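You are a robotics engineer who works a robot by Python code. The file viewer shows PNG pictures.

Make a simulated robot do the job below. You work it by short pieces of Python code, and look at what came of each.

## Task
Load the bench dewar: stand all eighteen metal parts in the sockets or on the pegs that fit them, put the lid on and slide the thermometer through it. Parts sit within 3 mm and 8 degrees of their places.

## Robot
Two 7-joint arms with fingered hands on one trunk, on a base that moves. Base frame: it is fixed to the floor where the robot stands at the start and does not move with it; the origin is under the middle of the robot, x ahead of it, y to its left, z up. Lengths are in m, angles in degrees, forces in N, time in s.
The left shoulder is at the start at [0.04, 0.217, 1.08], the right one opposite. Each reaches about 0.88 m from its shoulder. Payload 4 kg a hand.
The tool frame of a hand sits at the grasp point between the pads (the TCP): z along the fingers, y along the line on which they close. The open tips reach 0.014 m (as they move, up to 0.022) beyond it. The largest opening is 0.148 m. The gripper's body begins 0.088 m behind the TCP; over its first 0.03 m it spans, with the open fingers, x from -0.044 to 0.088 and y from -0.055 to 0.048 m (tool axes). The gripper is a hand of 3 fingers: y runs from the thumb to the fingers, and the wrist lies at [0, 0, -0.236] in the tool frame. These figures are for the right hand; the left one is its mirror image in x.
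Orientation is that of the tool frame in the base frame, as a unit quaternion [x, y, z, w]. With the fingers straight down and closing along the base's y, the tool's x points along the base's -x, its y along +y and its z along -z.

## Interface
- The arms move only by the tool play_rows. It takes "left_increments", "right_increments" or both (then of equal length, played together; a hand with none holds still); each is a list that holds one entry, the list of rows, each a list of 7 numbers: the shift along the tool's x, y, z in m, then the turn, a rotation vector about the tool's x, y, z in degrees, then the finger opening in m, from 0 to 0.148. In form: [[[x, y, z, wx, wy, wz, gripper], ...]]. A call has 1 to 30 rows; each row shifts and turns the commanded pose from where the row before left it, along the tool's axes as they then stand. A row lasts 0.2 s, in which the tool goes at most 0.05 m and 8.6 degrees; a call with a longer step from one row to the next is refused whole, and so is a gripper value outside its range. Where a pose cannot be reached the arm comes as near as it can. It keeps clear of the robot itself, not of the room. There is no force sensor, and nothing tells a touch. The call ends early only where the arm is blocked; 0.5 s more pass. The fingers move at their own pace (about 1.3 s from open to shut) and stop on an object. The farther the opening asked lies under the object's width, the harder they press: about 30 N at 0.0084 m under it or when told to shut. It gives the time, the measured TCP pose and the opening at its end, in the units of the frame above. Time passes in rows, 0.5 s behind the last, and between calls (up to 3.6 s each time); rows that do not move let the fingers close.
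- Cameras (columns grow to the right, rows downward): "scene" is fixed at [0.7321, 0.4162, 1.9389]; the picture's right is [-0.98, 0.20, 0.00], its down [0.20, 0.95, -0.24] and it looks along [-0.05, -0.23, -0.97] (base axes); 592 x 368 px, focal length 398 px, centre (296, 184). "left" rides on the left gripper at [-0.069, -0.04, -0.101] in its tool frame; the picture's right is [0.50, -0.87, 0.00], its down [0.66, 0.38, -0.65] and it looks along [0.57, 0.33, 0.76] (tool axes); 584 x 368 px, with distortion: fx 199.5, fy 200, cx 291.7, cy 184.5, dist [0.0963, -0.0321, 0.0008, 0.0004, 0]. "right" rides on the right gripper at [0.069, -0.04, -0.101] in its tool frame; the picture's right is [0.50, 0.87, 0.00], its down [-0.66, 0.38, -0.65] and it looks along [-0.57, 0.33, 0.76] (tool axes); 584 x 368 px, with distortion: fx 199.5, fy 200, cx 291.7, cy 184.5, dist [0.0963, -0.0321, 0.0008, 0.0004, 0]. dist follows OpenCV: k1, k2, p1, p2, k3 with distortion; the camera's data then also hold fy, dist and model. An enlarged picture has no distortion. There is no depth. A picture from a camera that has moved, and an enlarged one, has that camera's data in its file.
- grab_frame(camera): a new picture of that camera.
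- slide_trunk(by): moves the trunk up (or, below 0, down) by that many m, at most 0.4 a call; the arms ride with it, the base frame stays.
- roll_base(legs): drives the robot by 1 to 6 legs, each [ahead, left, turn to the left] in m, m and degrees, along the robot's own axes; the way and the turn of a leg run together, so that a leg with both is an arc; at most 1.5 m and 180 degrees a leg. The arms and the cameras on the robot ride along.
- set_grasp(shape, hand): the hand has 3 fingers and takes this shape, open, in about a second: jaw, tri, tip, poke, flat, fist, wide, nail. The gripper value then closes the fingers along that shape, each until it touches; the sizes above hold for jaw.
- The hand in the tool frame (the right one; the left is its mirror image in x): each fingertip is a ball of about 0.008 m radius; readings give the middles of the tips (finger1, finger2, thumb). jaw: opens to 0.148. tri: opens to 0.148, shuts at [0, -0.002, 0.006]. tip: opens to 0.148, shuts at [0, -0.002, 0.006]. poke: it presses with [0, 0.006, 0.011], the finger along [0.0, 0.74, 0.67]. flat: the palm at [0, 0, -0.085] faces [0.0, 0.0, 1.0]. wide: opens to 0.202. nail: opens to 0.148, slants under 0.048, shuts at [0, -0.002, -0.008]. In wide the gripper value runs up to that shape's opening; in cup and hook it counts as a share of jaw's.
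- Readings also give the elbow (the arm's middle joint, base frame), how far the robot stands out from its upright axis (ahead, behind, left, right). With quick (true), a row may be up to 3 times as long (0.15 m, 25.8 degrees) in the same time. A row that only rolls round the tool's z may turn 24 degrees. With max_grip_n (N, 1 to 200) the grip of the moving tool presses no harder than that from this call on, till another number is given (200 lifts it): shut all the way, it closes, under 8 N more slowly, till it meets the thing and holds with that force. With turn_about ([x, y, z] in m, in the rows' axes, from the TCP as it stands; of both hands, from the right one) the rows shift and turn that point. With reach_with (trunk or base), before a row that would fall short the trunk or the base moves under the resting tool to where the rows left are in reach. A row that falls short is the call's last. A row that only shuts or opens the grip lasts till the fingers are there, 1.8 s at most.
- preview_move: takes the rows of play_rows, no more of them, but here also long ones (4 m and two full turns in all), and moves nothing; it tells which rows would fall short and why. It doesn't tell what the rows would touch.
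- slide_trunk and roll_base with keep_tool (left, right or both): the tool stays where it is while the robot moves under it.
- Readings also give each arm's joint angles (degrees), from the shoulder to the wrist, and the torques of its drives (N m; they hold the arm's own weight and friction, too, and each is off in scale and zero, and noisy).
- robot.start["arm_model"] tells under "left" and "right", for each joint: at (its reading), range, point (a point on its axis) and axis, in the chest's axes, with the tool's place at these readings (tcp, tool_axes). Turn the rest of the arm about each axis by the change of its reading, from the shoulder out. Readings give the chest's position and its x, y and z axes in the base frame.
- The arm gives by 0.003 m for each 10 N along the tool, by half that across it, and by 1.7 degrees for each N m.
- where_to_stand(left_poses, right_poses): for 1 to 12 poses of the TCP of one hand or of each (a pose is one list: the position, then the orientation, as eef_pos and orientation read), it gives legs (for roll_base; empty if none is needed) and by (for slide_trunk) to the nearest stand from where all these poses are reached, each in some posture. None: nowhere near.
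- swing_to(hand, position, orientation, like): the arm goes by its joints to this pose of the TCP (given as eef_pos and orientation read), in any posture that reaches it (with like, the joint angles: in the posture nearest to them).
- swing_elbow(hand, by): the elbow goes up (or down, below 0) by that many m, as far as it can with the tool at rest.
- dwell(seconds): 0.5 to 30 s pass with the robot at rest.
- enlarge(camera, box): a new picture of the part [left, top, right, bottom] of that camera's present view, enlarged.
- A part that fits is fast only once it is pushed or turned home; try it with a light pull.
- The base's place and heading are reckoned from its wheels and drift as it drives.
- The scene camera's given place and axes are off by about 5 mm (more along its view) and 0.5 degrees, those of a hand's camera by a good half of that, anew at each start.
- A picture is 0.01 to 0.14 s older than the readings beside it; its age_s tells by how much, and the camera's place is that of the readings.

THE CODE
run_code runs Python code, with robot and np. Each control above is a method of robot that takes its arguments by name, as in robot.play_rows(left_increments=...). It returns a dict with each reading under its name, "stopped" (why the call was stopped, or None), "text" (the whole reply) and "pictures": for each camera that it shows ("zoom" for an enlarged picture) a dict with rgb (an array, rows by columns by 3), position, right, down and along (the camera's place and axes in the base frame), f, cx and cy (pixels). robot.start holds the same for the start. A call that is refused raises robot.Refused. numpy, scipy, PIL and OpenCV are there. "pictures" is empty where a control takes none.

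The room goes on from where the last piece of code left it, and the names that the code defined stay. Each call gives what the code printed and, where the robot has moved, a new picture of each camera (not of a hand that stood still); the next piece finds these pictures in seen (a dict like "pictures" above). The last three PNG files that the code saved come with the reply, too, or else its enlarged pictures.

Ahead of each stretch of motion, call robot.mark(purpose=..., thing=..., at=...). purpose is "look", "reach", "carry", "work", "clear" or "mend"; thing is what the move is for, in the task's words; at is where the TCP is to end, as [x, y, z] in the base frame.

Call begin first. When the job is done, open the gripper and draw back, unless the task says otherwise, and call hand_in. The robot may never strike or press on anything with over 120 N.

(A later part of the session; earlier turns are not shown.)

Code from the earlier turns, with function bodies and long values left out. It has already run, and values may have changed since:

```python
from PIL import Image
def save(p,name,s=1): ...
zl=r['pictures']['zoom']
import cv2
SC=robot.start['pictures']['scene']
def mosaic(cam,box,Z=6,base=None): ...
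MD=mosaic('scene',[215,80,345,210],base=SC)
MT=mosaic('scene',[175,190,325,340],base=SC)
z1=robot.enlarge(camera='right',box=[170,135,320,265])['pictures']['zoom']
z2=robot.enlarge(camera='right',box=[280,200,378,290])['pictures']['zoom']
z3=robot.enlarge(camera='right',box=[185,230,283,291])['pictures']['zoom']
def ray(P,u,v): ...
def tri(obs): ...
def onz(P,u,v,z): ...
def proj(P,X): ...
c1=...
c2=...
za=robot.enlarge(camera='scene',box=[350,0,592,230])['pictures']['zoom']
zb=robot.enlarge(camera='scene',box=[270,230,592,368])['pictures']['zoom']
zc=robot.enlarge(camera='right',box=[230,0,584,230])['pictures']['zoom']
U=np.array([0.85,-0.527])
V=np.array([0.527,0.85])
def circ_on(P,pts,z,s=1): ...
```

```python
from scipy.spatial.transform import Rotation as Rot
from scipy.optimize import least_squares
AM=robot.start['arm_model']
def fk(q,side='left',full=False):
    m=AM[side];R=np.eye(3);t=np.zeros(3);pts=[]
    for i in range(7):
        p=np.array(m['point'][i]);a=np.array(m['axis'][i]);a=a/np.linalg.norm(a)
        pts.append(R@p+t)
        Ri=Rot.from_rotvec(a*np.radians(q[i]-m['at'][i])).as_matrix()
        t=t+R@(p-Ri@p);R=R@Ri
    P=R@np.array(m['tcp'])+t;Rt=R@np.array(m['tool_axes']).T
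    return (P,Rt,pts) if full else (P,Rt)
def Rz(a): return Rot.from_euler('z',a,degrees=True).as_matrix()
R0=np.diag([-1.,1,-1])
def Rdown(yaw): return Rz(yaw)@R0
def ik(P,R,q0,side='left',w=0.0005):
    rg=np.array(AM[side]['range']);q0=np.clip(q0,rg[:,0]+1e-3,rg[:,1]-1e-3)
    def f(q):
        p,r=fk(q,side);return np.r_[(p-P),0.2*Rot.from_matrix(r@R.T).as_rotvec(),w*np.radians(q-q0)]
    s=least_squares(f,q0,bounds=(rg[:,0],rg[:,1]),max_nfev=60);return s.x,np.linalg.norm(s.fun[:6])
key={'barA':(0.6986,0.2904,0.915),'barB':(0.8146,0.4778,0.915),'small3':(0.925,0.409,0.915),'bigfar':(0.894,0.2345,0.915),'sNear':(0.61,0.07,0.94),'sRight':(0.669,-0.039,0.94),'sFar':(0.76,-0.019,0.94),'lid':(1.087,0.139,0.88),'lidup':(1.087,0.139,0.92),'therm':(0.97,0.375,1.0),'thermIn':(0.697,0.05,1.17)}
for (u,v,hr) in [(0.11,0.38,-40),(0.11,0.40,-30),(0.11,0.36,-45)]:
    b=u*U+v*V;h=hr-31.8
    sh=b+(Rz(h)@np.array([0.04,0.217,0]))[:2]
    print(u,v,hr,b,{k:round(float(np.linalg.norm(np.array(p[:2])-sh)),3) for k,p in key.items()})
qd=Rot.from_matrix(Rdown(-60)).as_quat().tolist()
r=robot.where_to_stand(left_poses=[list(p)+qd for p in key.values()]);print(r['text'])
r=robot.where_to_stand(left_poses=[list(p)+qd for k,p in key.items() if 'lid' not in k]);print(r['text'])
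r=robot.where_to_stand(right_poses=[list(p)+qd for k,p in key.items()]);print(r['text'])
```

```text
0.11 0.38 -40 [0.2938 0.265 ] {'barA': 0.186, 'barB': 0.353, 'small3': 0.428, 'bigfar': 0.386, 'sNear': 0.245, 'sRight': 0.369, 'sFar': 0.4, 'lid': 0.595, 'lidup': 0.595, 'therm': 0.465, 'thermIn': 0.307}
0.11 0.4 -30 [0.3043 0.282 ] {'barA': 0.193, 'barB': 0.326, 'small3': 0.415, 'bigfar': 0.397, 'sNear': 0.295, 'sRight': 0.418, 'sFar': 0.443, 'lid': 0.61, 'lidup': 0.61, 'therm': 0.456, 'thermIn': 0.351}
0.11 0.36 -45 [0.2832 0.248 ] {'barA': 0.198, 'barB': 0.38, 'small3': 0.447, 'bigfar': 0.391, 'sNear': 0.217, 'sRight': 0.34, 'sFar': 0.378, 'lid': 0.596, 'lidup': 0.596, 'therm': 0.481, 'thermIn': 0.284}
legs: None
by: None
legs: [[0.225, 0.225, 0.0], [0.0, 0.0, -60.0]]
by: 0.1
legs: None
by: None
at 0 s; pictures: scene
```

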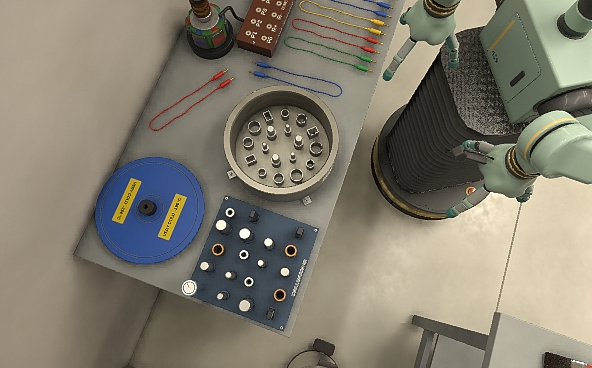

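```python
import pickle
from scipy.ndimage import map_coordinates, gaussian_filter
ML=mosaic('scene',[85,145,215,275],base=SC)
RC=robot.start['pictures']['right']
def gray(P,s=0.8):
    if '_g' not in P: P['_g']=gaussian_filter(P['rgb'].astype(np.float32).mean(2),s)
    return P['_g']
def cpts(c,r,ang,n=None):
    return np.stack([c[0]+r*np.cos(ang),c[1]+r*np.sin(ang),np.full(len(ang),c[2])],1)
def edge_search(P,uv,nrm,w,pol,thr=2.0,g=None):
    g=gray(P) if g is None else g
    s=np.arange(-w,w+0.01,0.25)
    xy=uv[:,None,:]+nrm[:,None,:]*s[None,:,None]
    pr=map_coordinates(g,[xy[...,1],xy[...,0]],order=1,mode='nearest')
    d=(pr[:,4:]-pr[:,:-4]);ss=s[2:-2]
    d=np.abs(d) if pol==0 else d*pol
    i=d.argmax(1);ok=(i>0)&(i<d.shape[1]-1)&(d.max(1)>thr)
    ok&=(uv[:,0]>w+2)&(uv[:,1]>w+2)&(uv[:,0]<g.shape[1]-w-3)&(uv[:,1]<g.shape[0]-w-3)
    # centroid around the peak
    out=[]
    for k in range(len(uv)):
        lo=max(i[k]-5,0);hi=min(i[k]+6,d.shape[1]);ww=np.clip(d[k,lo:hi]-0.6*d[k,i[k]],0,None)
        out.append((ww*ss[lo:hi]).sum()/max(ww.sum(),1e-9))
    out=np.array(out)
    return uv+nrm*out[:,None],ok,d.max(1)
def circ_edges(P,c,r,w,pol,ang=None,thr=2.0):
    ang=np.linspace(0,2*np.pi,72,endpoint=False) if ang is None else ang
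    uv=proj(P,cpts(c,r,ang));t=proj(P,cpts(c,r,ang+0.01))-uv
    n=np.stack([t[:,1],-t[:,0]],1);n/=np.linalg.norm(n,axis=1)[:,None]
    o=proj(P,cpts(c,r*1.01,ang))-uv;n*=np.sign((n*o).sum(1))[:,None]
    e,ok,st=edge_search(P,uv,n,w,pol,thr);return e[ok]
def onz_many(P,uv,z):
    d=np.array(P['along'])[None]+np.outer((uv[:,0]-P['cx'])/P['f'],P['right'])+np.outer((uv[:,1]-P['cy'])/P['f'],P['down'])
    o=np.array(P['position']);return o+d*((z-o[2])/d[:,2])[:,None]
def fit_circ(P,c,r,pol,ws=(6,3,2.5),ang=None,fixr=False,thr=2.0):
    c=np.array(c,float)
    for w in ws:
        e=circ_edges(P,c,r,w,pol,ang,thr)
        if len(e)<8: return None
        X=onz_many(P,e,c[2])[:,:2]
        s=least_squares(lambda p:(np.linalg.norm(X-p[:2],axis=1)-(r if fixr else p[2]))*1000,[c[0],c[1],r],loss='cauchy',f_scale=0.15,x_scale=0.001)
        c[:2]=s.x[:2];r=r if fixr else s.x[2]
    good=np.abs(s.fun)<0.4
    return dict(c=c,r=r,e=e[good],rms=float(np.sqrt((s.fun[good]**2).mean())),n=int(good.sum()))
ZS,ZP,ZR,ZV=0.909,0.937,0.926,0.896
sockpx={'Ss1':((631,296),36),'Sm3':((778,346),46),'Sl3':((911,606),57),'Ss3':((857,750),37),'Sl2':((734,851),57),'Sm2':((574,881),48),'Ss2':((421,830),38),'Sm1':((296,557),47),'Sl1':((354,416),56)}
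pegpx={'PB1':((753,523),27),'PB2':((500,438),27),'PB3':((544,690),28),'PS1':((653,412),13),'PS2':((700,664),14),'PS3':((445,576),14)}
partpx={'W1':((429,175),33,ZV),'W2':((537,504),34,ZV),'W3':((578,716),35,ZV),'B1':((904,473),45,ZV),'B2':((818,818),47,ZV),'B3':((334,464),45,ZV),
'L1':((359,272),38,ZR),'L2':((542,339),38,ZR),'L3':((541,904),41,ZR),'M1':((727,406),29,ZR),'M2':((859,640),32,ZR),'M3':((230,593),30,ZR),'S1':((667,569),21,ZR),'S2':((416,663),21,ZR),'S3':((350,830),21,ZR),
'sc1':((1097,313),11,0.859),'sc2':((832,1073),11,0.859),'sc3':((403,64),10,0.859)}
F0={}
def initfit(P,px,rp,z,s):
    c=onz(P,px[0]/s,px[1]/s,z);r=np.linalg.norm(onz(P,(px[0]+rp)/s,px[1]/s,z)-c)
    return fit_circ(P,c,r,-1,ws=(3.5,2.5,2))
for k,(px,rp) in sockpx.items(): F0[k]=initfit(MD,px,rp,ZS,1.5)
for k,(px,rp) in pegpx.items(): F0[k]=initfit(MD,px,rp,ZP,1.5)
for k,(px,rp,z) in partpx.items(): F0[k]=initfit(MT,px,rp,z,1.3)
cs=np.mean([F0[k]['c'] for k in sockpx],0);cp=np.mean([F0[k]['c'] for k in pegpx],0);print(cs,cp)
for k,f in F0.items():
    d=f['c']-(cs if k in sockpx else cp)
    print(k,f['c'],'D=%.2f rms %.2f n %d'%(2000*f['r'],f['rms'],f['n']),'R=%.2f a=%.2f'%(1000*np.linalg.norm(d[:2]),np.degrees(np.arctan2(d[1],d[0]))) if k not in partpx else '')
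for k in ['W1','W2','W3','B1','B2','B3']:
    f=fit_circ(MT,F0[k]['c'],F0[k]['r']-0.0038,1,ws=(3.5,2.5,2));print(k,'inner',f['c'],2000*f['r'])
for k in sockpx:
    f=fit_circ(MD,F0[k]['c'],F0[k]['r']-0.0012,1,ws=(2.5,2,2));print(k,'inner',f['c'],2000*f['r'])
```

```text
[0.6934 0.0619 0.909 ] [0.6959 0.0515 0.937 ]
Ss1 [ 0.6691 -0.0382  0.909 ] D=22.40 rms 0.08 n 72 R=102.98 a=-103.66
Sm3 [ 0.6277 -0.0128  0.909 ] D=28.37 rms 0.08 n 72 R=99.49 a=-131.34
Sl3 [0.6059 0.0785 0.909 ] D=34.35 rms 0.06 n 72 R=89.07 a=169.29
Ss3 [0.6313 0.1198 0.909 ] D=22.17 rms 0.03 n 72 R=84.94 a=136.98
Sl2 [0.674 0.143 0.909] D=34.27 rms 0.05 n 72 R=83.38 a=103.44
Sm2 [0.7226 0.1417 0.909 ] D=28.21 rms 0.05 n 72 R=84.99 a=69.91
Ss2 [0.764  0.1163 0.909 ] D=22.15 rms 0.05 n 72 R=89.12 a=37.62
Sm1 [0.7857 0.0251 0.909 ] D=28.33 rms 0.10 n 72 R=99.38 a=-21.75
Sl1 [ 0.7603 -0.0163  0.909 ] D=34.36 rms 0.07 n 72 R=102.97 a=-49.45
PB1 [0.6494 0.0527 0.937 ] D=16.16 rms 0.03 n 72 R=46.47 a=178.50
PB2 [0.718  0.0107 0.937 ] D=16.16 rms 0.02 n 72 R=46.46 a=-61.57
PB3 [0.7202 0.0911 0.937 ] D=16.11 rms 0.03 n 72 R=46.47 a=58.46
PS1 [0.6716 0.012  0.937 ] D=8.04 rms 0.03 n 72 R=46.43 a=-121.54
PS2 [0.6738 0.0924 0.937 ] D=8.07 rms 0.03 n 72 R=46.46 a=118.44
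PS3 [0.7423 0.0503 0.937 ] D=8.08 rms 0.02 n 72 R=46.45 a=-1.53
W1 [0.8672 0.205  0.896 ] D=22.38 rms 0.04 n 72 
W2 [0.8503 0.3214 0.896 ] D=22.37 rms 0.07 n 72 
W3 [0.8496 0.3912 0.896 ] D=22.47 rms 0.07 n 72 
B1 [0.7291 0.336  0.896 ] D=29.37 rms 0.06 n 72 
B2 [0.7787 0.439  0.896 ] D=29.45 rms 0.08 n 72 
B3 [0.9142 0.2945 0.896 ] D=29.45 rms 0.12 n 71 
L1 [0.8912 0.2384 0.926 ] D=25.05 rms 0.12 n 62 
L2 [0.836  0.2722 0.926 ] D=25.28 rms 0.16 n 72 
L3 [0.8665 0.4454 0.926 ] D=25.38 rms 0.14 n 72 
M1 [0.781 0.306 0.926] D=19.35 rms 0.13 n 72 
M2 [0.7544 0.3863 0.926 ] D=19.47 rms 0.11 n 72 
M3 [0.9481 0.3313 0.926 ] D=19.03 rms 0.17 n 72 
S1 [0.8095 0.3524 0.926 ] D=13.25 rms 0.13 n 72 
S2 [0.8931 0.3651 0.926 ] D=13.03 rms 0.16 n 72 
S3 [0.9217 0.4115 0.926 ] D=13.04 rms 0.16 n 68 
sc1 [0.6519 0.293  0.859 ] D=6.75 rms 0.03 n 72 
sc2 [0.7914 0.5201 0.859 ] D=6.67 rms 0.12 n 66 
sc3 [0.8747 0.1564 0.859 ] D=6.73 rms 0.08 n 69 
W1 inner [0.8673 0.205  0.896 ] 14.232745421522083
W2 inner [0.8504 0.3214 0.896 ] 14.266034723536281
W3 inner [0.8497 0.3911 0.896 ] 14.333568794996157
B1 inner [0.7291 0.3358 0.896 ] 22.347378127863067
B2 inner [0.7788 0.439  0.896 ] 22.441322856656083
B3 inner [0.9143 0.2944 0.896 ] 22.35657873518819
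Ss1 inner [ 0.6691 -0.0384  0.909 ] 19.33661778620919
Sm3 inner [ 0.6277 -0.0129  0.909 ] 25.39729826356727
Sl3 inner [0.6058 0.0784 0.909 ] 31.542961539337472
Ss3 inner [0.6313 0.1197 0.909 ] 19.33141916187059
Sl2 inner [0.674  0.1429 0.909 ] 31.553166762665416
Sm2 inner [0.7226 0.1417 0.909 ] 25.468028487124176
Ss2 inner [0.764  0.1162 0.909 ] 19.37759314243685
Sm1 inner [0.7858 0.025  0.909 ] 25.450462078830355
Sl1 inner [ 0.7604 -0.0164  0.909 ] 31.428134896531706
at 0 s; pictures: 030_zoom.png, 031_zoom.png, 032_zoom.png
```

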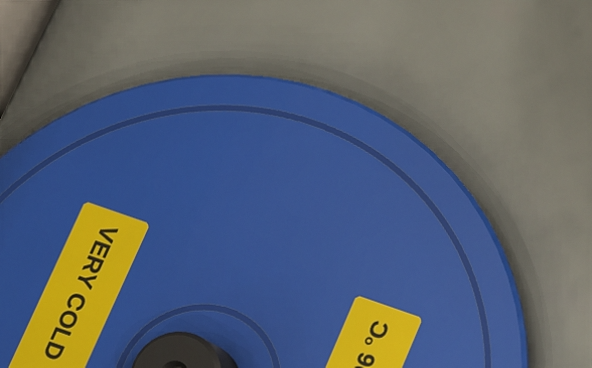

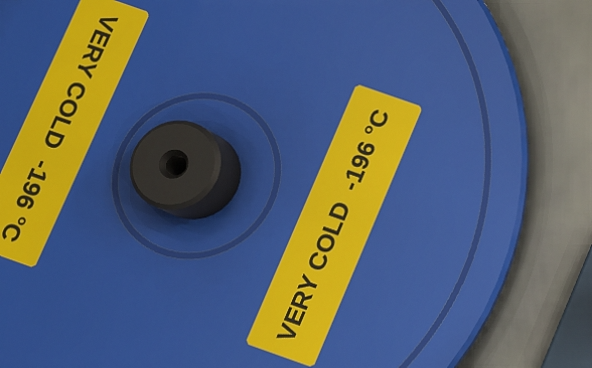

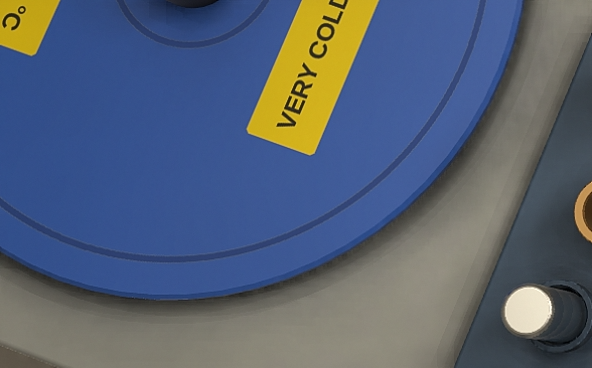

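```python
def chest_of(b,h,dz): return np.array([b[0],b[1],1.0786+dz])+Rz(h)@np.array([0.0043,0,0]),Rz(h)
q0=np.array(AM['left']['at'])
for dz in (0,0.1):
    C,RC_=chest_of((0.2,0.2),-60,dz);print('dz',dz)
    for k,p in key.items():
        if 'lid' in k: continue
        P=RC_.T@(np.array(p)-C);R=RC_.T@Rdown(-60)
        q,e=ik(P,R,q0);el=RC_@fk(q,full=True)[2][3]+C
        print(k,np.round(q),round(e,4),el)
M_R0=mosaic('right',[175,140,365,285],Z=5,base=RC)
pickle.dump(dict(MD=MD,MT=MT,ML=ML,MR0=M_R0,F0=F0),open('s0.pkl','wb'))
save(M_R0,'a.png')
```

```text
dz 0
barA [ 32. 134. -52. 137. -88.  67. -98.] 0.0 [0.5923 0.5064 1.2922]
barB [  43.  135.  -77.  101.  -81.   75. -149.] 0.0 [0.5674 0.548  1.2603]
small3 [  22.  120.  -58.   78.  -77.   81. -153.] 0.0 [0.6677 0.4776 1.2351]
bigfar [   4.  115.  -24.   92.  -89.   85. -123.] 0.0 [0.7055 0.4263 1.2261]
sNear [-24. 128.  28. 137. -88.  76. -53.] 0.0 [0.7084 0.3075 1.2849]
sRight [-39. 139.  33. 111. -81.  75. -67.] 0.0 [0.7046 0.2154 1.2854]
sFar [-39. 133.  27.  99. -82.  80. -86.] 0.0 [0.7213 0.2427 1.2654]
therm [   8.  117.  -32.   58.  -89.  105. -166.] 0.0 [0.6971 0.4349 1.2333]
thermIn [  -9.  141.   24.   93.  -77.  115. -107.] 0.0 [0.6336 0.3188 1.3639]
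dz 0.1
barA [  18.  125.  -61.  139. -106.   47.  -76.] 0.0 [0.6573 0.4679 1.3623]
barB [  38.  127.  -90.  102.  -75.   53. -142.] 0.0 [0.6126 0.5325 1.3356]
small3 [  15.  114.  -64.   79.  -67.   62. -148.] 0.0 [0.696  0.4616 1.3017]
bigfar [  -5.  109.  -26.   93.  -90.   70. -115.] 0.0 [0.7278 0.4166 1.2819]
sNear [ -46.  124.   31.  140. -109.   70.  -38.] 0.0 [0.7476 0.2697 1.3143]
sRight [-53. 137.  34. 114. -91.  65. -55.] 0.0 [0.7309 0.1869 1.3277]
sFar [-51. 131.  28. 102. -87.  67. -76.] 0.0 [0.7432 0.2219 1.316 ]
therm [   9.  112.  -43.   66.  -80.   86. -155.] 0.0 [0.7072 0.4433 1.3015]
thermIn [-14. 132.  24. 109. -80.  99. -90.] 0.0 [0.6758 0.328  1.4223]
at 0 s; pictures: a.png
```

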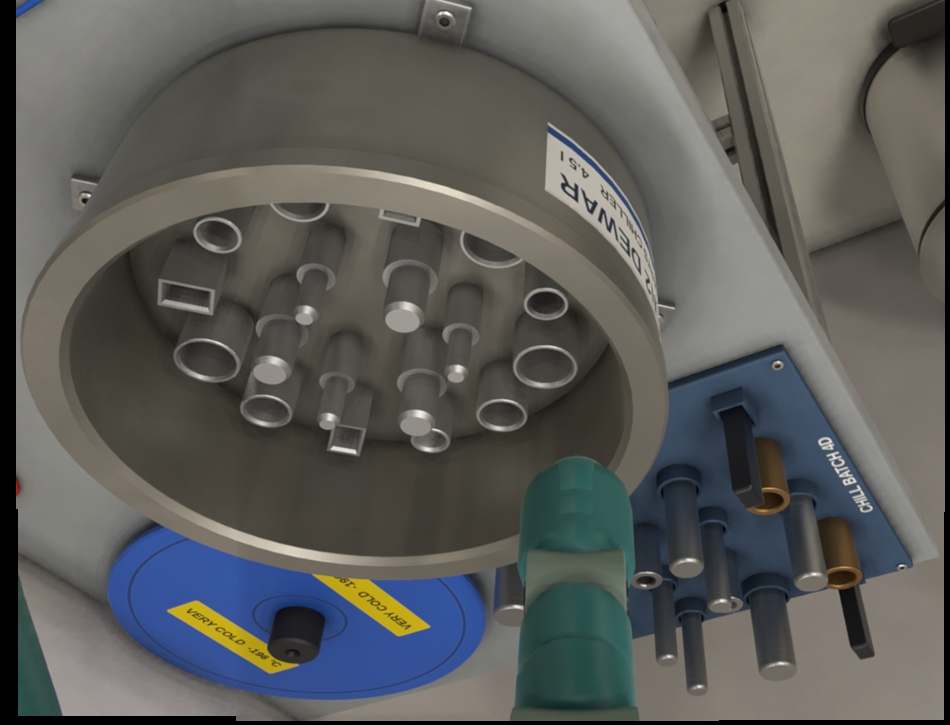

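```python
robot.mark(purpose='reach',thing='metal parts on the tray',at=[0.61,0.07,1.16])
r=robot.roll_base(legs=[[0.0533,0.2847,-60]])
print(r['text']); last=r
```

```text
clock: 3.5
left_eef_pos: [0.6047, 0.0672, 1.1593]
left_orientation: [0.495, 0.869, 0.0, -0.001]
left_grip_width: 0.148
left_shape: jaw
left_fingertips: [[-0.0712, 0.0415, 0.0062], [0.0708, 0.0409, 0.0053], [0.0006, -0.0824, 0.0054]]
left_joint angles: [-4.7, 140.4, 29.6, 106.1, -72.4, 111.0, -93.0]
left_joint torques: [7.05, 9.31, 4.3, -4.82, 0.02, -0.02, -0.05]
left_elbow: [0.5968, 0.3456, 1.3678]
right_eef_pos: [0.3594, -0.1323, 1.1625]
right_orientation: [0.497, 0.868, 0.0, -0.003]
right_grip_width: 0.1479
right_shape: jaw
right_fingertips: [[0.071, 0.041, 0.0071], [-0.071, 0.0409, 0.0056], [-0.0005, -0.0826, 0.0061]]
right_joint angles: [126.4, 12.3, -79.3, 87.3, -105.4, 137.1, 122.5]
right_joint torques: [14.42, 2.8, 5.87, -2.61, 0.21, 0.06, 0.2]
right_elbow: [0.1099, -0.2158, 1.2989]
trunk travel left (down, up): [-0.25, 0.256]
robot x, y, heading: [0.1694, 0.2026, -59.5]
stands out: [0.466, 0.276, 0.521, 0.329]
chest position: [0.1748, 0.1978, 1.0787]
chest axes: [[0.5078, -0.8615, -0.0037], [0.8615, 0.5078, -0.0016], [0.0032, -0.0024, 1.0]]
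at 3 s; pictures: scene, right, left
```

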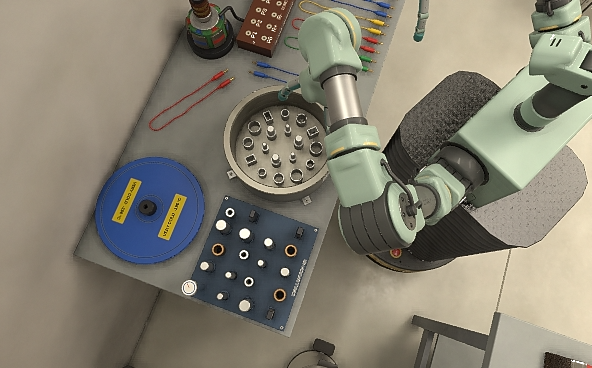

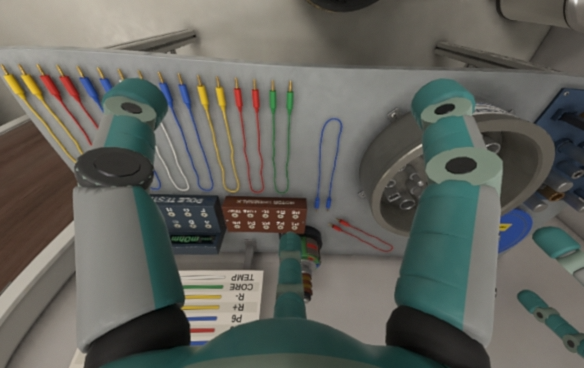

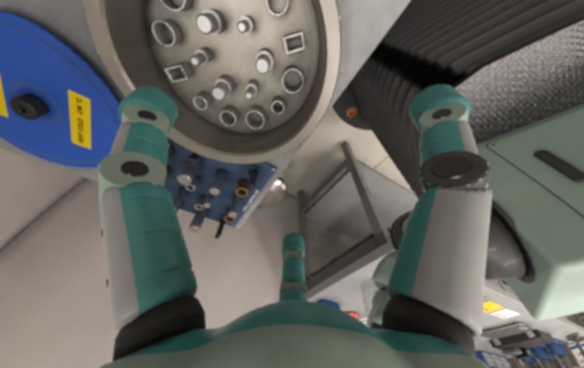

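```python
def undist_box(P,u,v):
    if 'dist' not in P: return (u-P['cx'])/P['f'],(v-P['cy'])/P['f']
    K=np.array([[P['f'],0,P['cx']],[0,P['fy'],P['cy']],[0,0,1]])
    o=cv2.undistortPoints(np.array([[[u,v]]],float),K,np.array(P['dist']));return o[0,0]
def dist_px(P,xn,yn):
    if 'dist' not in P: return xn*P['f']+P['cx'],yn*P['f']+P['cy']
    k1,k2,p1,p2,k3=P['dist'];r2=xn*xn+yn*yn;s=1+k1*r2+k2*r2*r2
    return (xn*s+2*p1*xn*yn+p2*(r2+2*xn*xn))*P['f']+P['cx'],(yn*s+p1*(r2+2*yn*yn)+2*p2*xn*yn)*P['fy']+P['cy']
def hmosaic(cam,box,Z=5,base=None,bw=98,bh=62):
    P=robot.grab_frame(camera=cam)['pictures'][cam] if base is None else base
    Hh,Ww=P['rgb'].shape[:2]
    l,t,r,b=max(box[0],0),max(box[1],0),min(box[2],Ww),min(box[3],Hh)
    cs=np.array([undist_box(P,u,v) for u in (l,(l+r)/2,r) for v in (t,(t+b)/2,b)])
    x0,y0=cs.min(0);x1,y1=cs.max(0);f=P['f']*Z
    W=int((x1-x0)*f);H=int((y1-y0)*f)
    u,v=np.meshgrid(np.arange(W),np.arange(H));xn=u/f+x0;yn=v/f+y0
    out=np.zeros((H,W,3),np.float32);wt=np.zeros((H,W),np.float32)
    nx=int(np.ceil(max(r-l-bw,0)/(bw-14)))+1; ny=int(np.ceil(max(b-t-bh,0)/(bh-12)))+1
    for x in (np.linspace(l,r-bw,nx) if nx>1 else [min(l,Ww-bw)]):
        for y in (np.linspace(t,b-bh,ny) if ny>1 else [min(t,Hh-bh)]):
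            z=robot.enlarge(camera=cam,box=[int(x),int(y),int(x)+bw,int(y)+bh])['pictures']['zoom']
            mx=(xn*z['f']+z['cx']).astype(np.float32); my=(yn*z['f']+z['cy']).astype(np.float32)
            im=cv2.remap(z['rgb'],mx,my,cv2.INTER_LINEAR)
            w=np.clip(np.minimum(np.minimum(mx,z['rgb'].shape[1]-1-mx),np.minimum(my,z['rgb'].shape[0]-1-my)),0,20)
            out+=im*w[...,None];wt+=w
    out=(out/np.maximum(wt,1e-6)[...,None]).astype(np.uint8)
    return dict(rgb=out,position=np.array(z['position']),right=np.array(z['right']),down=np.array(z['down']),along=np.array(z['along']),f=f,cx=-x0*f,cy=-y0*f,cam=cam)
import time;t0=time.time()
V1=hmosaic('left',[140,0,345,245],Z=5);print(time.time()-t0)
V1l=hmosaic('left',[0,10,140,175],Z=4)
save(V1,'a.png');save(V1l,'b.png')
g=robot.grab_frame(camera='left');print({k:v for k,v in g.items() if k not in('pictures','text')});print({k:v for k,v in V1.items() if k!='rgb'})
```

```text
9.205194473266602
{'stopped': None, 'taken': ''}
{'position': array([ 0.6066, -0.0141,  1.2617]), 'right': array([-0.9999, -0.0122,  0.0046]), 'down': array([-0.0062,  0.7568,  0.6536]), 'along': array([-0.0114,  0.6535, -0.7568]), 'f': 997.5, 'cx': np.float64(725.2900239141543), 'cy': np.float64(872.2094006258905), 'cam': 'left'}
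at 3 s; pictures: a.png, b.png
```

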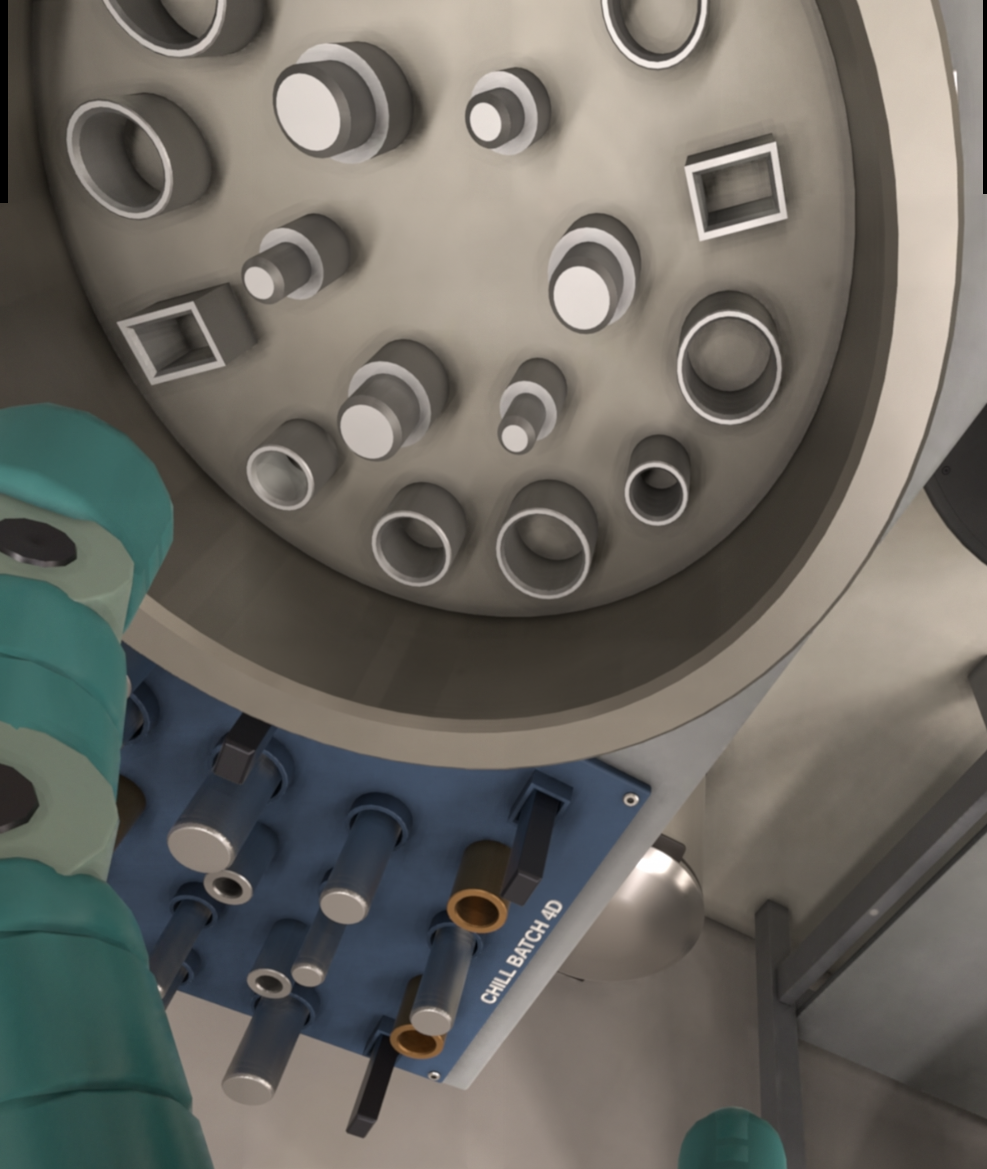

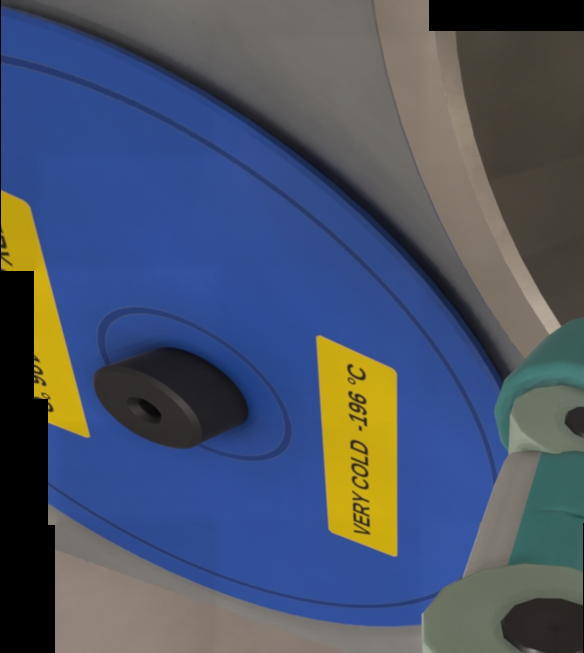

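```python
ANG={'PS3':0,'PB3':60,'PS2':120,'PB1':180,'PS1':240,'PB2':300,'R2':15,'Ss2':45,'Sm2':75,'Sl2':105,'Ss3':135,'Sl3':165,'R3':195,'Sm3':225,'Ss1':255,'R1':285,'Sl1':315,'Sm1':345}
PARTS=list(partpx)
RAD={k:F0[k]['r'] for k in F0}
G=dict(cx=0.6959,cy=0.0515,th=np.radians(-1.53),Rs=0.093,Rp=0.0465,ZS=0.909,ZP=0.937,zW=0.896,zB=0.896,zL=0.926,zM=0.926,zS=0.926,zs=0.859)
for k in PARTS: G[k+'x'],G[k+'y']=F0[k]['c'][:2]
def pos(k,g=None):
    g=G if g is None else g
    if k in ANG:
        a=g['th']+np.radians(ANG[k]);R,z=(g['Rp'],g['ZP']) if k[0]=='P' else (g['Rs'],g['ZS'])
        return np.array([g['cx']+R*np.cos(a),g['cy']+R*np.sin(a),z])
    return np.array([g[k+'x'],g[k+'y'],g['z'+k[0]]])
def apply_d(P,d):
    R=np.stack([P['right'],P['down'],P['along']],1);u,_,vt=np.linalg.svd(R);R=u@vt
    Q=dict(P);Q['position']=np.array(P['position'])+R@d[:3];R2=R@Rot.from_rotvec(d[3:]).as_matrix()
    Q['right'],Q['down'],Q['along']=R2.T;return Q
VIEWS={}
DM={'scene':np.zeros(6),'left':np.zeros(6),'right':np.zeros(6)}
def addview(name,P,cam,obs,sig=0.3):
    VIEWS[name]=dict(P={k:v for k,v in P.items() if k not in('rgb','_g')},cam=cam,obs=obs,d=np.zeros(6),sig=sig)
def corr(P,cam='left',name=None):
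    gray(P);Q=apply_d(P,DM[cam])
    return apply_d(Q,VIEWS[name]['d']) if name else Q
PRI={'scene':np.r_[[0.03]*2,0.03,np.radians([1,1,2])],'right':np.r_[[0.03]*3,np.radians([2,2,2])],'left':np.r_[[0.0025]*3,np.radians([0.3]*3)]}
NOISE=np.r_[[0.0003]*3,np.radians([0.1]*3)]
def bundle(verbose=True):
    gk=list(G);vk=[n for n,v in VIEWS.items() if v['cam']=='left']
    g0=np.array([G[k] for k in gk])
    x0=np.r_[g0,DM['scene'],DM['right'],DM['left'],np.concatenate([VIEWS[n]['d'] for n in vk])];n=len(gk)
    def un(x):
        return dict(zip(gk,x[:n])),{'scene':x[n:n+6],'right':x[n+6:n+12],'left':x[n+12:n+18]},{v:x[n+18+6*i:n+24+6*i] for i,v in enumerate(vk)}
    def f(x,rep=False):
        g,dm,dv=un(x);res=[(x[:n]-g0)/0.1]
        for c in dm: res.append(dm[c]/PRI[c])
        for v in dv: res.append(dv[v]/NOISE)
        for nm,v in VIEWS.items():
            if not v['obs']: continue
            Q=apply_d(v['P'],dm[v['cam']])
            if nm in dv: Q=apply_d(Q,dv[nm])
            e=(proj(Q,np.array([pos(k,g) for k in v['obs']]))-np.array(list(v['obs'].values())))
            if rep: print(nm,len(e),'rms px %.2f'%np.sqrt((e**2).mean()),'worst',list(v['obs'])[np.abs(e).max(1).argmax()],'%.2f'%np.abs(e).max(),'' if nm not in dv else (np.round(dv[nm][:3]*1000,2),np.round(np.degrees(dv[nm][3:]),2)))
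            e=e.ravel()/v['sig'];res.append(np.sign(e)*np.sqrt(2*4*(np.sqrt(1+e*e/4)-1)))
        return np.concatenate(res)
    s=least_squares(f,x0,x_scale=0.001,method='lm')
    g,dm,dv=un(s.x);G.update(g);DM.update(dm)
    for v in dv: VIEWS[v]['d']=dv[v]
    cov=np.linalg.inv(s.jac.T@s.jac);sd=np.sqrt(np.diag(cov))
    if verbose:
        f(s.x,True)
        print({k:(round(float(G[k]),4),round(float(sd[i]*1000),2)) for i,k in enumerate(gk[:13])})
        for c in dm: print(c,np.round(dm[c][:3]*1000,2),np.round(np.degrees(dm[c][3:]),3))
        print('sd left',np.round(sd[n+12:n+15]*1000,2),np.round(np.degrees(sd[n+15:n+18]),3))
addview('MD',MD,'scene',{k:proj(MD,F0[k]['c'])[0] for k in F0 if k in ANG},0.2)
addview('MT',MT,'scene',{k:proj(MT,F0[k]['c'])[0] for k in PARTS},0.3)
addview('V1',V1,'left',{k:np.array(v,float) for k,v in {'PB2':(307,111),'PS1':(485,122),'PB1':(582,298),'PS3':(259,283),'PB3':(366,431),'PS2':(515,438),'Sl3':(729,367),'Ss3':(657,493),'Sl2':(544,552),'Sm2':(412,548),'Ss2':(280,477),'Sm1':(120,158),'L2':(201,849),'M1':(344,905),'M2':(431,1020),'B1':(477,911),'W2':(228,887),'W3':(269,983),'S1':(308,973),'L3':(250,1089),'sc1':(631,800),'sc2':(433,1076)}.items()},1.0)
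ob={k:np.array(b)/2 for k,(a,b) in c1.items() if k[0]!='R'};addview('z1',z1,'right',ob,1.0)
addview('z2',z2,'right',{k:np.array(v)/2 for k,v in {'sc1':(602,113),'sc2':(813,457),'B1':(586,343),'B2':(712,474),'M1':(447,457),'M2':(659,481),'S1':(504,522),'S2':(413,615),'S3':(466,664),'L3':(603,633),'W2':(381,479)}.items()},1.0)
bundle()
def autoobs(P,Q,names,ws=(4,2.5,2),minn=40,show=None,maxrms=0.2):
    obs={};im=P['rgb'].copy()
    for k in names:
        c=pos(k);uv=proj(Q,c)[0]
        if not(5<uv[0]<im.shape[1]-5 and 5<uv[1]<im.shape[0]-5) or (c-Q['position'])@Q['along']<0.02: continue
        f=fit_circ(Q,c,RAD[k],-1,ws=ws,thr=3)
        if f is None: continue
        good=f['n']>=minn and abs(f['r']-RAD[k])<0.0004 and f['rms']<maxrms
        for e in f['e']: cv2.circle(im,(int(round(e[0])),int(round(e[1]))),1,(0,255,0) if good else (255,0,0),-1)
        cv2.putText(im,k,(int(uv[0]),int(uv[1])),0,0.5,(255,255,0),1)
        if good: obs[k]=proj(Q,f['c'])[0]
    if show: Image.fromarray(im).save(show)
    return obs
ALLF=[k for k in F0]
o=autoobs(V1,corr(V1,'left','V1'),ALLF,show='a.png');VIEWS['V1']['obs']=o;VIEWS['V1']['sig']=0.3
o=autoobs(M_R0,corr(M_R0,'right'),ALLF,show='b.png');del VIEWS['z1'],VIEWS['z2'];addview('MR0',M_R0,'right',o,0.5)
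bundle()
```

```text
MD 15 rms px 0.05 worst PS1 0.10 
MT 18 rms px 0.03 worst L3 0.10 
V1 22 rms px 0.71 worst L3 1.70 (array([-0.,  0., -0.]), array([-0.01, -0.02, -0.02]))
z1 13 rms px 0.64 worst Ss1 1.28 
z2 11 rms px 0.53 worst B2 1.06 
{'cx': (0.6947, 3.6), 'cy': (0.0492, 3.05), 'th': (-0.0301, 5.36), 'Rs': (0.0942, 2.65), 'Rp': (0.0466, 1.31), 'ZS': (0.9028, 10.53), 'ZP': (0.9315, 9.74), 'zW': (0.8921, 10.86), 'zB': (0.8918, 10.86), 'zL': (0.9215, 10.05), 'zM': (0.9212, 10.05), 'zS': (0.921, 10.06), 'zs': (0.8539, 11.9)}
scene [ 2.63 -1.24  2.73] [-0.028 -0.117  0.187]
right [ 1.64 -6.81 -3.4 ] [-0.052  0.21  -0.212]
left [-0.07  0.07 -0.01] [-0.114 -0.209 -0.173]
sd left [2.47 2.48 2.47] [0.138 0.225 0.244]
MD 15 rms px 0.05 worst Sm1 0.15 
MT 18 rms px 0.01 worst sc2 0.04 
V1 13 rms px 0.10 worst Sl2 0.26 (array([-0.,  0., -0.]), array([ 0.01, -0.02, -0.02]))
MR0 8 rms px 0.05 worst PB1 0.10 
{'cx': (0.6946, 3.57), 'cy': (0.048, 3.01), 'th': (-0.0299, 5.33), 'Rs': (0.0943, 2.73), 'Rp': (0.0466, 1.35), 'ZS': (0.9022, 10.83), 'ZP': (0.9308, 10.02), 'zW': (0.8923, 95.59), 'zB': (0.8919, 97.41), 'zL': (0.9217, 95.04), 'zM': (0.9213, 96.68), 'zS': (0.9211, 96.46), 'zs': (0.8499, 12.35)}
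scene [ 2.64 -1.22  2.5 ] [ 0.016 -0.123  0.178]
right [ 1.73 -8.46 -3.27] [ 0.014  0.137 -0.164]
left [-0.08  0.05 -0.01] [ 0.098 -0.172 -0.14 ]
sd left [2.47 2.48 2.47] [0.11  0.207 0.232]
at 3 s; pictures: a.png, b.png
```

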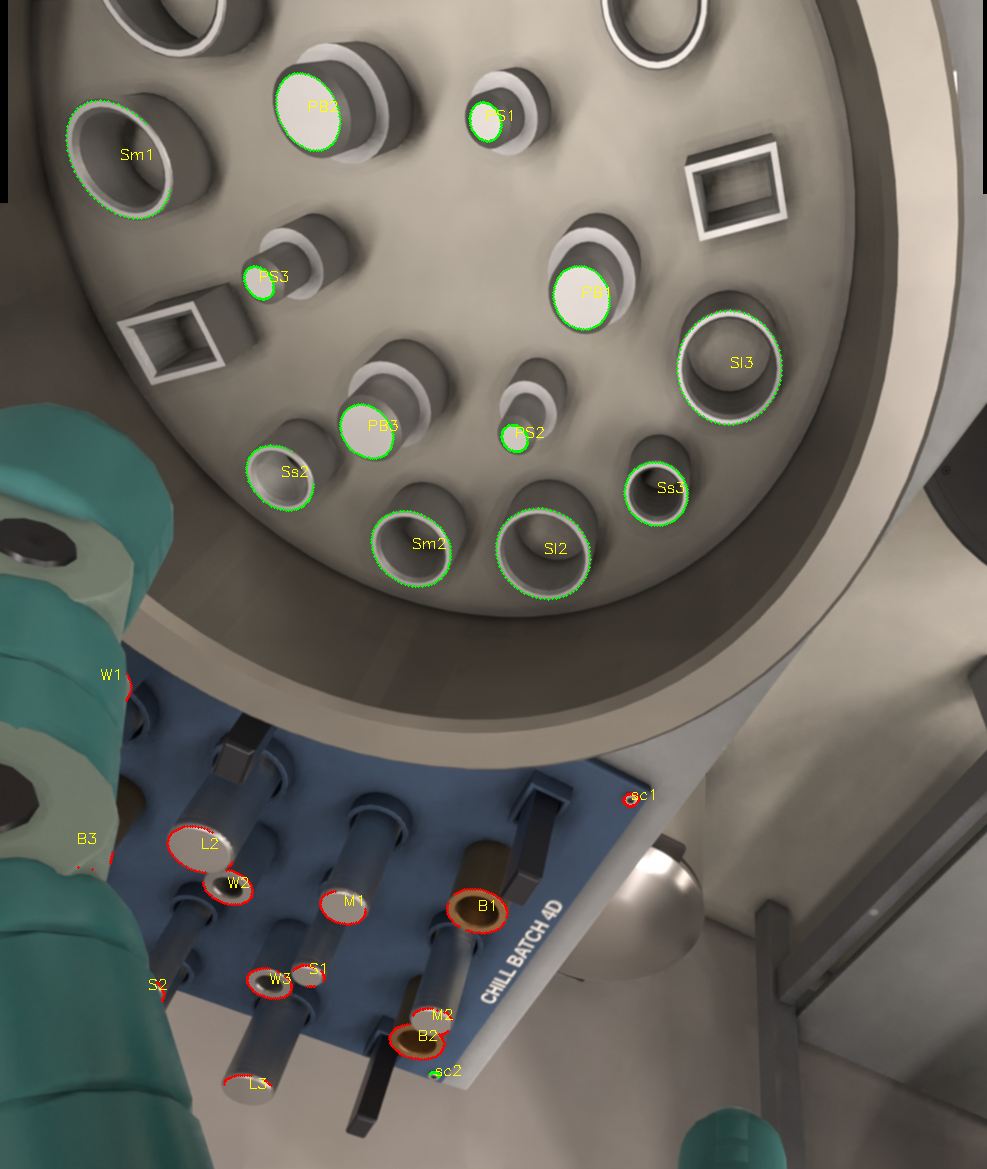

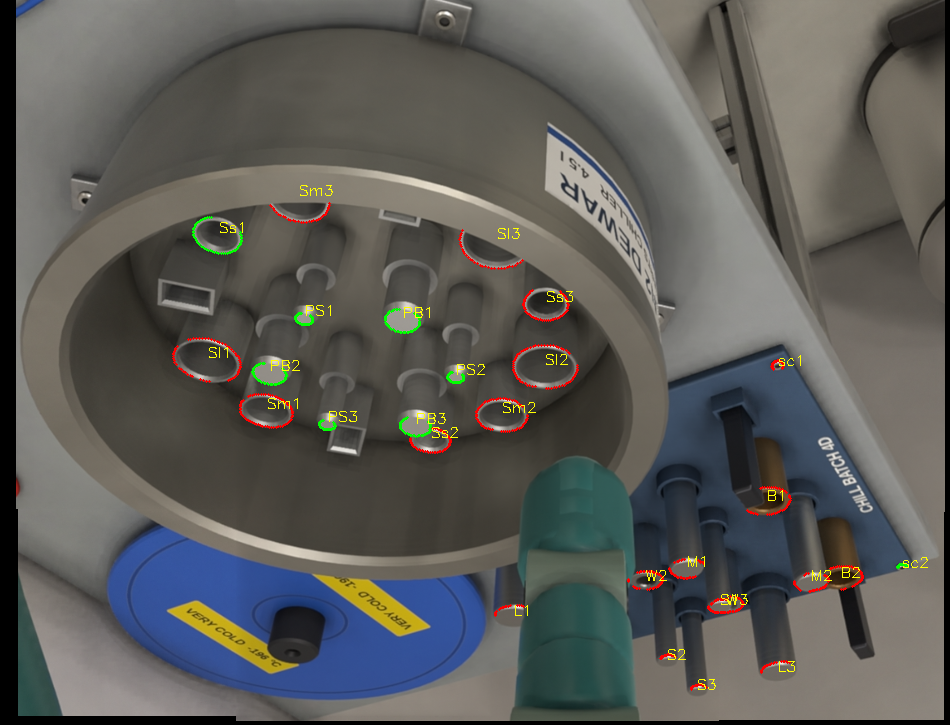

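```python
addview('V1m',V1,'left',{k:np.array(v,float) for k,v in {'L2':(201,849),'M1':(344,905),'M2':(431,1020),'B1':(477,911),'W2':(228,887),'W3':(269,983),'S1':(308,973),'L3':(250,1089),'sc1':(631,800),'sc2':(433,1076)}.items()},1.2)
addview('z2',z2,'right',{k:np.array(v)/2 for k,v in {'sc1':(602,113),'sc2':(813,457),'B1':(586,343),'B2':(712,474),'M1':(447,457),'M2':(659,481),'S1':(504,522),'S2':(413,615),'S3':(466,664),'L3':(603,633),'W2':(381,479)}.items()},1.2)
bundle(False)
QT=corr(MT,'scene')
tb=onz(QT,209/1.3,755/1.3,0.853)
for z in (0.98,1.0,1.02,1.04): print(tb,onz(QT,110/1.3,761/1.3,z))
def qR(q): return Rot.from_quat(q).as_matrix()
# nominal mount from readings
def camR(P):
    R=np.stack([P['right'],P['down'],P['along']],1);u,_,vt=np.linalg.svd(R);return u@vt
Rt=qR(last['left_orientation']);print(Rt.T@(V1['position']-np.array(last['left_eef_pos'])));print((Rt.T@camR(V1)).T)
Rt=qR(robot.start['left_orientation']);P=robot.start['pictures']['left'];print(Rt.T@(P['position']-np.array(robot.start['left_eef_pos'])));print((Rt.T@camR(P)).T)
def cur():
    return np.array(last['left_eef_pos']),qR(last['left_orientation']),last['left_grip_width']
def yaw_of(R): 
    M=R@R0.T;return np.degrees(np.arctan2(M[1,0]-M[0,1],M[0,0]+M[1,1]))
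def blend(wps,rads,n=40):
    wps=[np.array(w,float) for w in wps];pts=[wps[0]]
    for i in range(1,len(wps)-1):
        a,b,c=wps[i-1],wps[i],wps[i+1];r=rads[i-1];r1,r2=(r if hasattr(r,'__len__') else (r,r))
        la,lc=np.linalg.norm(a-b),np.linalg.norm(c-b)
        p0=b+(a-b)/la*min(r1,la*(1 if i==1 else 0.5));p1=b+(c-b)/lc*min(r2,lc*(1 if i==len(wps)-2 else 0.5))
        for t in np.linspace(0,1,n): pts.append((1-t)**2*p0+2*t*(1-t)*b+t*t*p1)
    pts.append(wps[-1]);pts=np.array(pts)
    s=np.r_[0,np.cumsum(np.linalg.norm(np.diff(pts,axis=0),axis=1))];ss=np.linspace(0,s[-1],400)
    return np.stack([np.interp(ss,s,pts[:,i]) for i in range(3)],1),ss
def sstep(x): x=np.clip(x,0,1);return x*x*(3-2*x)
def plan(wps,R1,rads=(),g1=None,rot_span=(0,1),g_span=(0,1),vmax=0.042,acc=0.013,vend=None,start=None,g0=None,dyaw=None):
    p0,Ra,gw=cur() if start is None else start
    g0=GCMD if g0 is None else g0; g1=g0 if g1 is None else g1
    pts,s=blend([p0]+list(wps),rads);L=s[-1]
    x=np.clip((s/L-rot_span[0])/(rot_span[1]-rot_span[0]),0,1);fr=0.5*x+0.5*sstep(x)
    rv=Rot.from_matrix(R1@Ra.T).as_rotvec();angd=np.degrees(np.linalg.norm(rv))
    dl=np.maximum(np.diff(s)/vmax,np.diff(fr)*angd/8.0)  # rows per piece at full speed
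    v=np.diff(s)/dl;ds=s[1]
    v=np.r_[v[0],np.minimum(v[1:],v[:-1]),v[-1]];v[0]=min(v[0],acc*0.3);v[-1]=min(v[-1],acc*0.25)
    for i in range(1,len(v)): v[i]=min(v[i],np.sqrt(v[i-1]**2+2*acc*ds))
    for i in range(len(v)-2,-1,-1): v[i]=min(v[i],np.sqrt(v[i+1]**2+2*acc*0.8*ds))
    T=np.r_[0,np.cumsum(ds/((v[1:]+v[:-1])/2))];N=int(np.ceil(T[-1]))
    sk=np.interp(np.linspace(0,T[-1],N+1),T,s)
    rows=[];pp,Rp=p0,Ra;tr=[]
    for k in range(1,N+1):
        p=np.array([np.interp(sk[k],s,pts[:,i]) for i in range(3)]);R=Rot.from_rotvec(rv*np.interp(sk[k],s,fr)).as_matrix()@Ra
        g=g0+(g1-g0)*np.clip((sk[k]/L-g_span[0])/(g_span[1]-g_span[0]),0,1)
        rows.append([float(a) for a in np.r_[Rp.T@(p-pp),np.degrees(Rot.from_matrix(Rp.T@R).as_rotvec()),g]]);pp,Rp=p,R;tr.append(p)
    return rows,np.array(tr)
GCMD=0.148
def play(rows,**kw):
    global last,GCMD
    for i in range(0,len(rows),30):
        last=robot.play_rows(left_increments=[rows[i:i+30]],**kw);GCMD=rows[i:i+30][-1][6]
        if last['stopped']: break
    p,R,g=cur()
    print('t',last['clock'],'pos',p,'yaw %.1f'%yaw_of(R),'tilt',np.round(np.degrees(R[:2,2]),2),'g',g,'q',last['left_joint angles'],'stop',last['stopped'])
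    return last
tgt=pos('M1')*[1,1,0]+[0,0,0.975]
rows,tr=plan([[tgt[0]-0.02,tgt[1]-0.03,1.08],tgt],Rdown(-10),rads=[0.1],g1=0.042,g_span=(0,0.7))
print(len(rows));print(tr)
print(robot.preview_move(left_increments=[rows])['text'])
```

```text
[0.9778 0.3747 0.853 ] [0.9779 0.3752 0.98  ]
[0.9778 0.3747 0.853 ] [0.9727 0.376  1.    ]
[0.9778 0.3747 0.853 ] [0.9675 0.3769 1.02  ]
[0.9778 0.3747 0.853 ] [0.9623 0.3777 1.04  ]
[-0.0707 -0.0399 -0.1025]
[[ 0.4995 -0.8663 -0.0029]
 [ 0.6553  0.38   -0.6528]
 [ 0.5666  0.3242  0.7575]]
[-0.0711 -0.0393 -0.101 ]
[[ 0.4981 -0.8671  0.0008]
 [ 0.6571  0.3769 -0.6528]
 [ 0.5658  0.3257  0.7575]]
12
[[0.6105 0.0749 1.1563]
 [0.6236 0.0921 1.1497]
 [0.6439 0.1189 1.1394]
 [0.6677 0.1504 1.1273]
 [0.6916 0.1818 1.1152]
 [0.7152 0.213  1.1022]
 [0.7369 0.242  1.0827]
 [0.7554 0.2671 1.0558]
 [0.7685 0.2853 1.0251]
 [0.7757 0.2956 0.9998]
 [0.7793 0.3009 0.9828]
 [0.7808 0.3032 0.975 ]]
every row is in reach
left fingertips at the last pose, as now bent (base frame): [[0.856, 0.33, 0.971], [0.716, 0.355, 0.971], [0.764, 0.222, 0.971]]
at 3 s; pictures: scene
```

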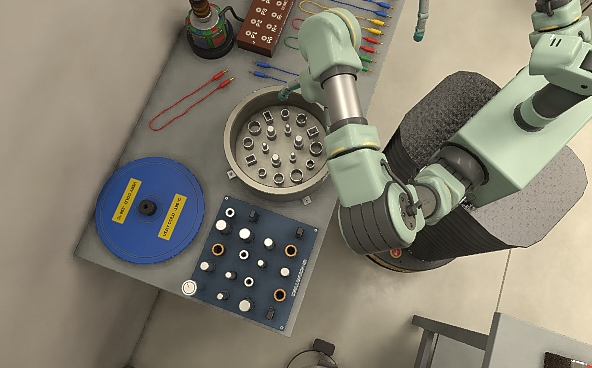

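```python
robot.mark(purpose='reach',thing='medium rod on the tray',at=[float(a) for a in pos('M1')])
play(rows);print(last['left_fingertips'],last['left_elbow'],last['chest position'])
V2=hmosaic('left',[100,0,490,260],Z=4);save(V2,'a.png')
LOG=[(last['left_eef_pos'],last['left_orientation'],last['left_joint angles'],last['chest position'],last['chest axes'],V2['position'],camR(V2))]
Rt=qR(last['left_orientation']);print(Rt.T@(V2['position']-np.array(last['left_eef_pos'])));print((Rt.T@camR(V2)).T)
```

```text
t 7.2 pos [0.7787 0.3022 0.9765] yaw -10.1 tilt [-0.02 -0.23] g 0.0419 q [51.9, 116.5, -44.3, 111.1, -109.1, 114.4, -76.5] stop None
[[-0.025, 0.014, 0.0064], [0.0256, 0.0142, 0.0069], [-0.0001, -0.0287, 0.0062]] [0.6186, 0.5371, 1.1884] [0.1749, 0.2005, 1.0807]
[-0.0698 -0.0383 -0.1025]
[[ 0.498  -0.8672 -0.0003]
 [ 0.6564  0.3772 -0.6533]
 [ 0.5666  0.3252  0.7571]]
at 7 s; pictures: scene, left, a.png
```

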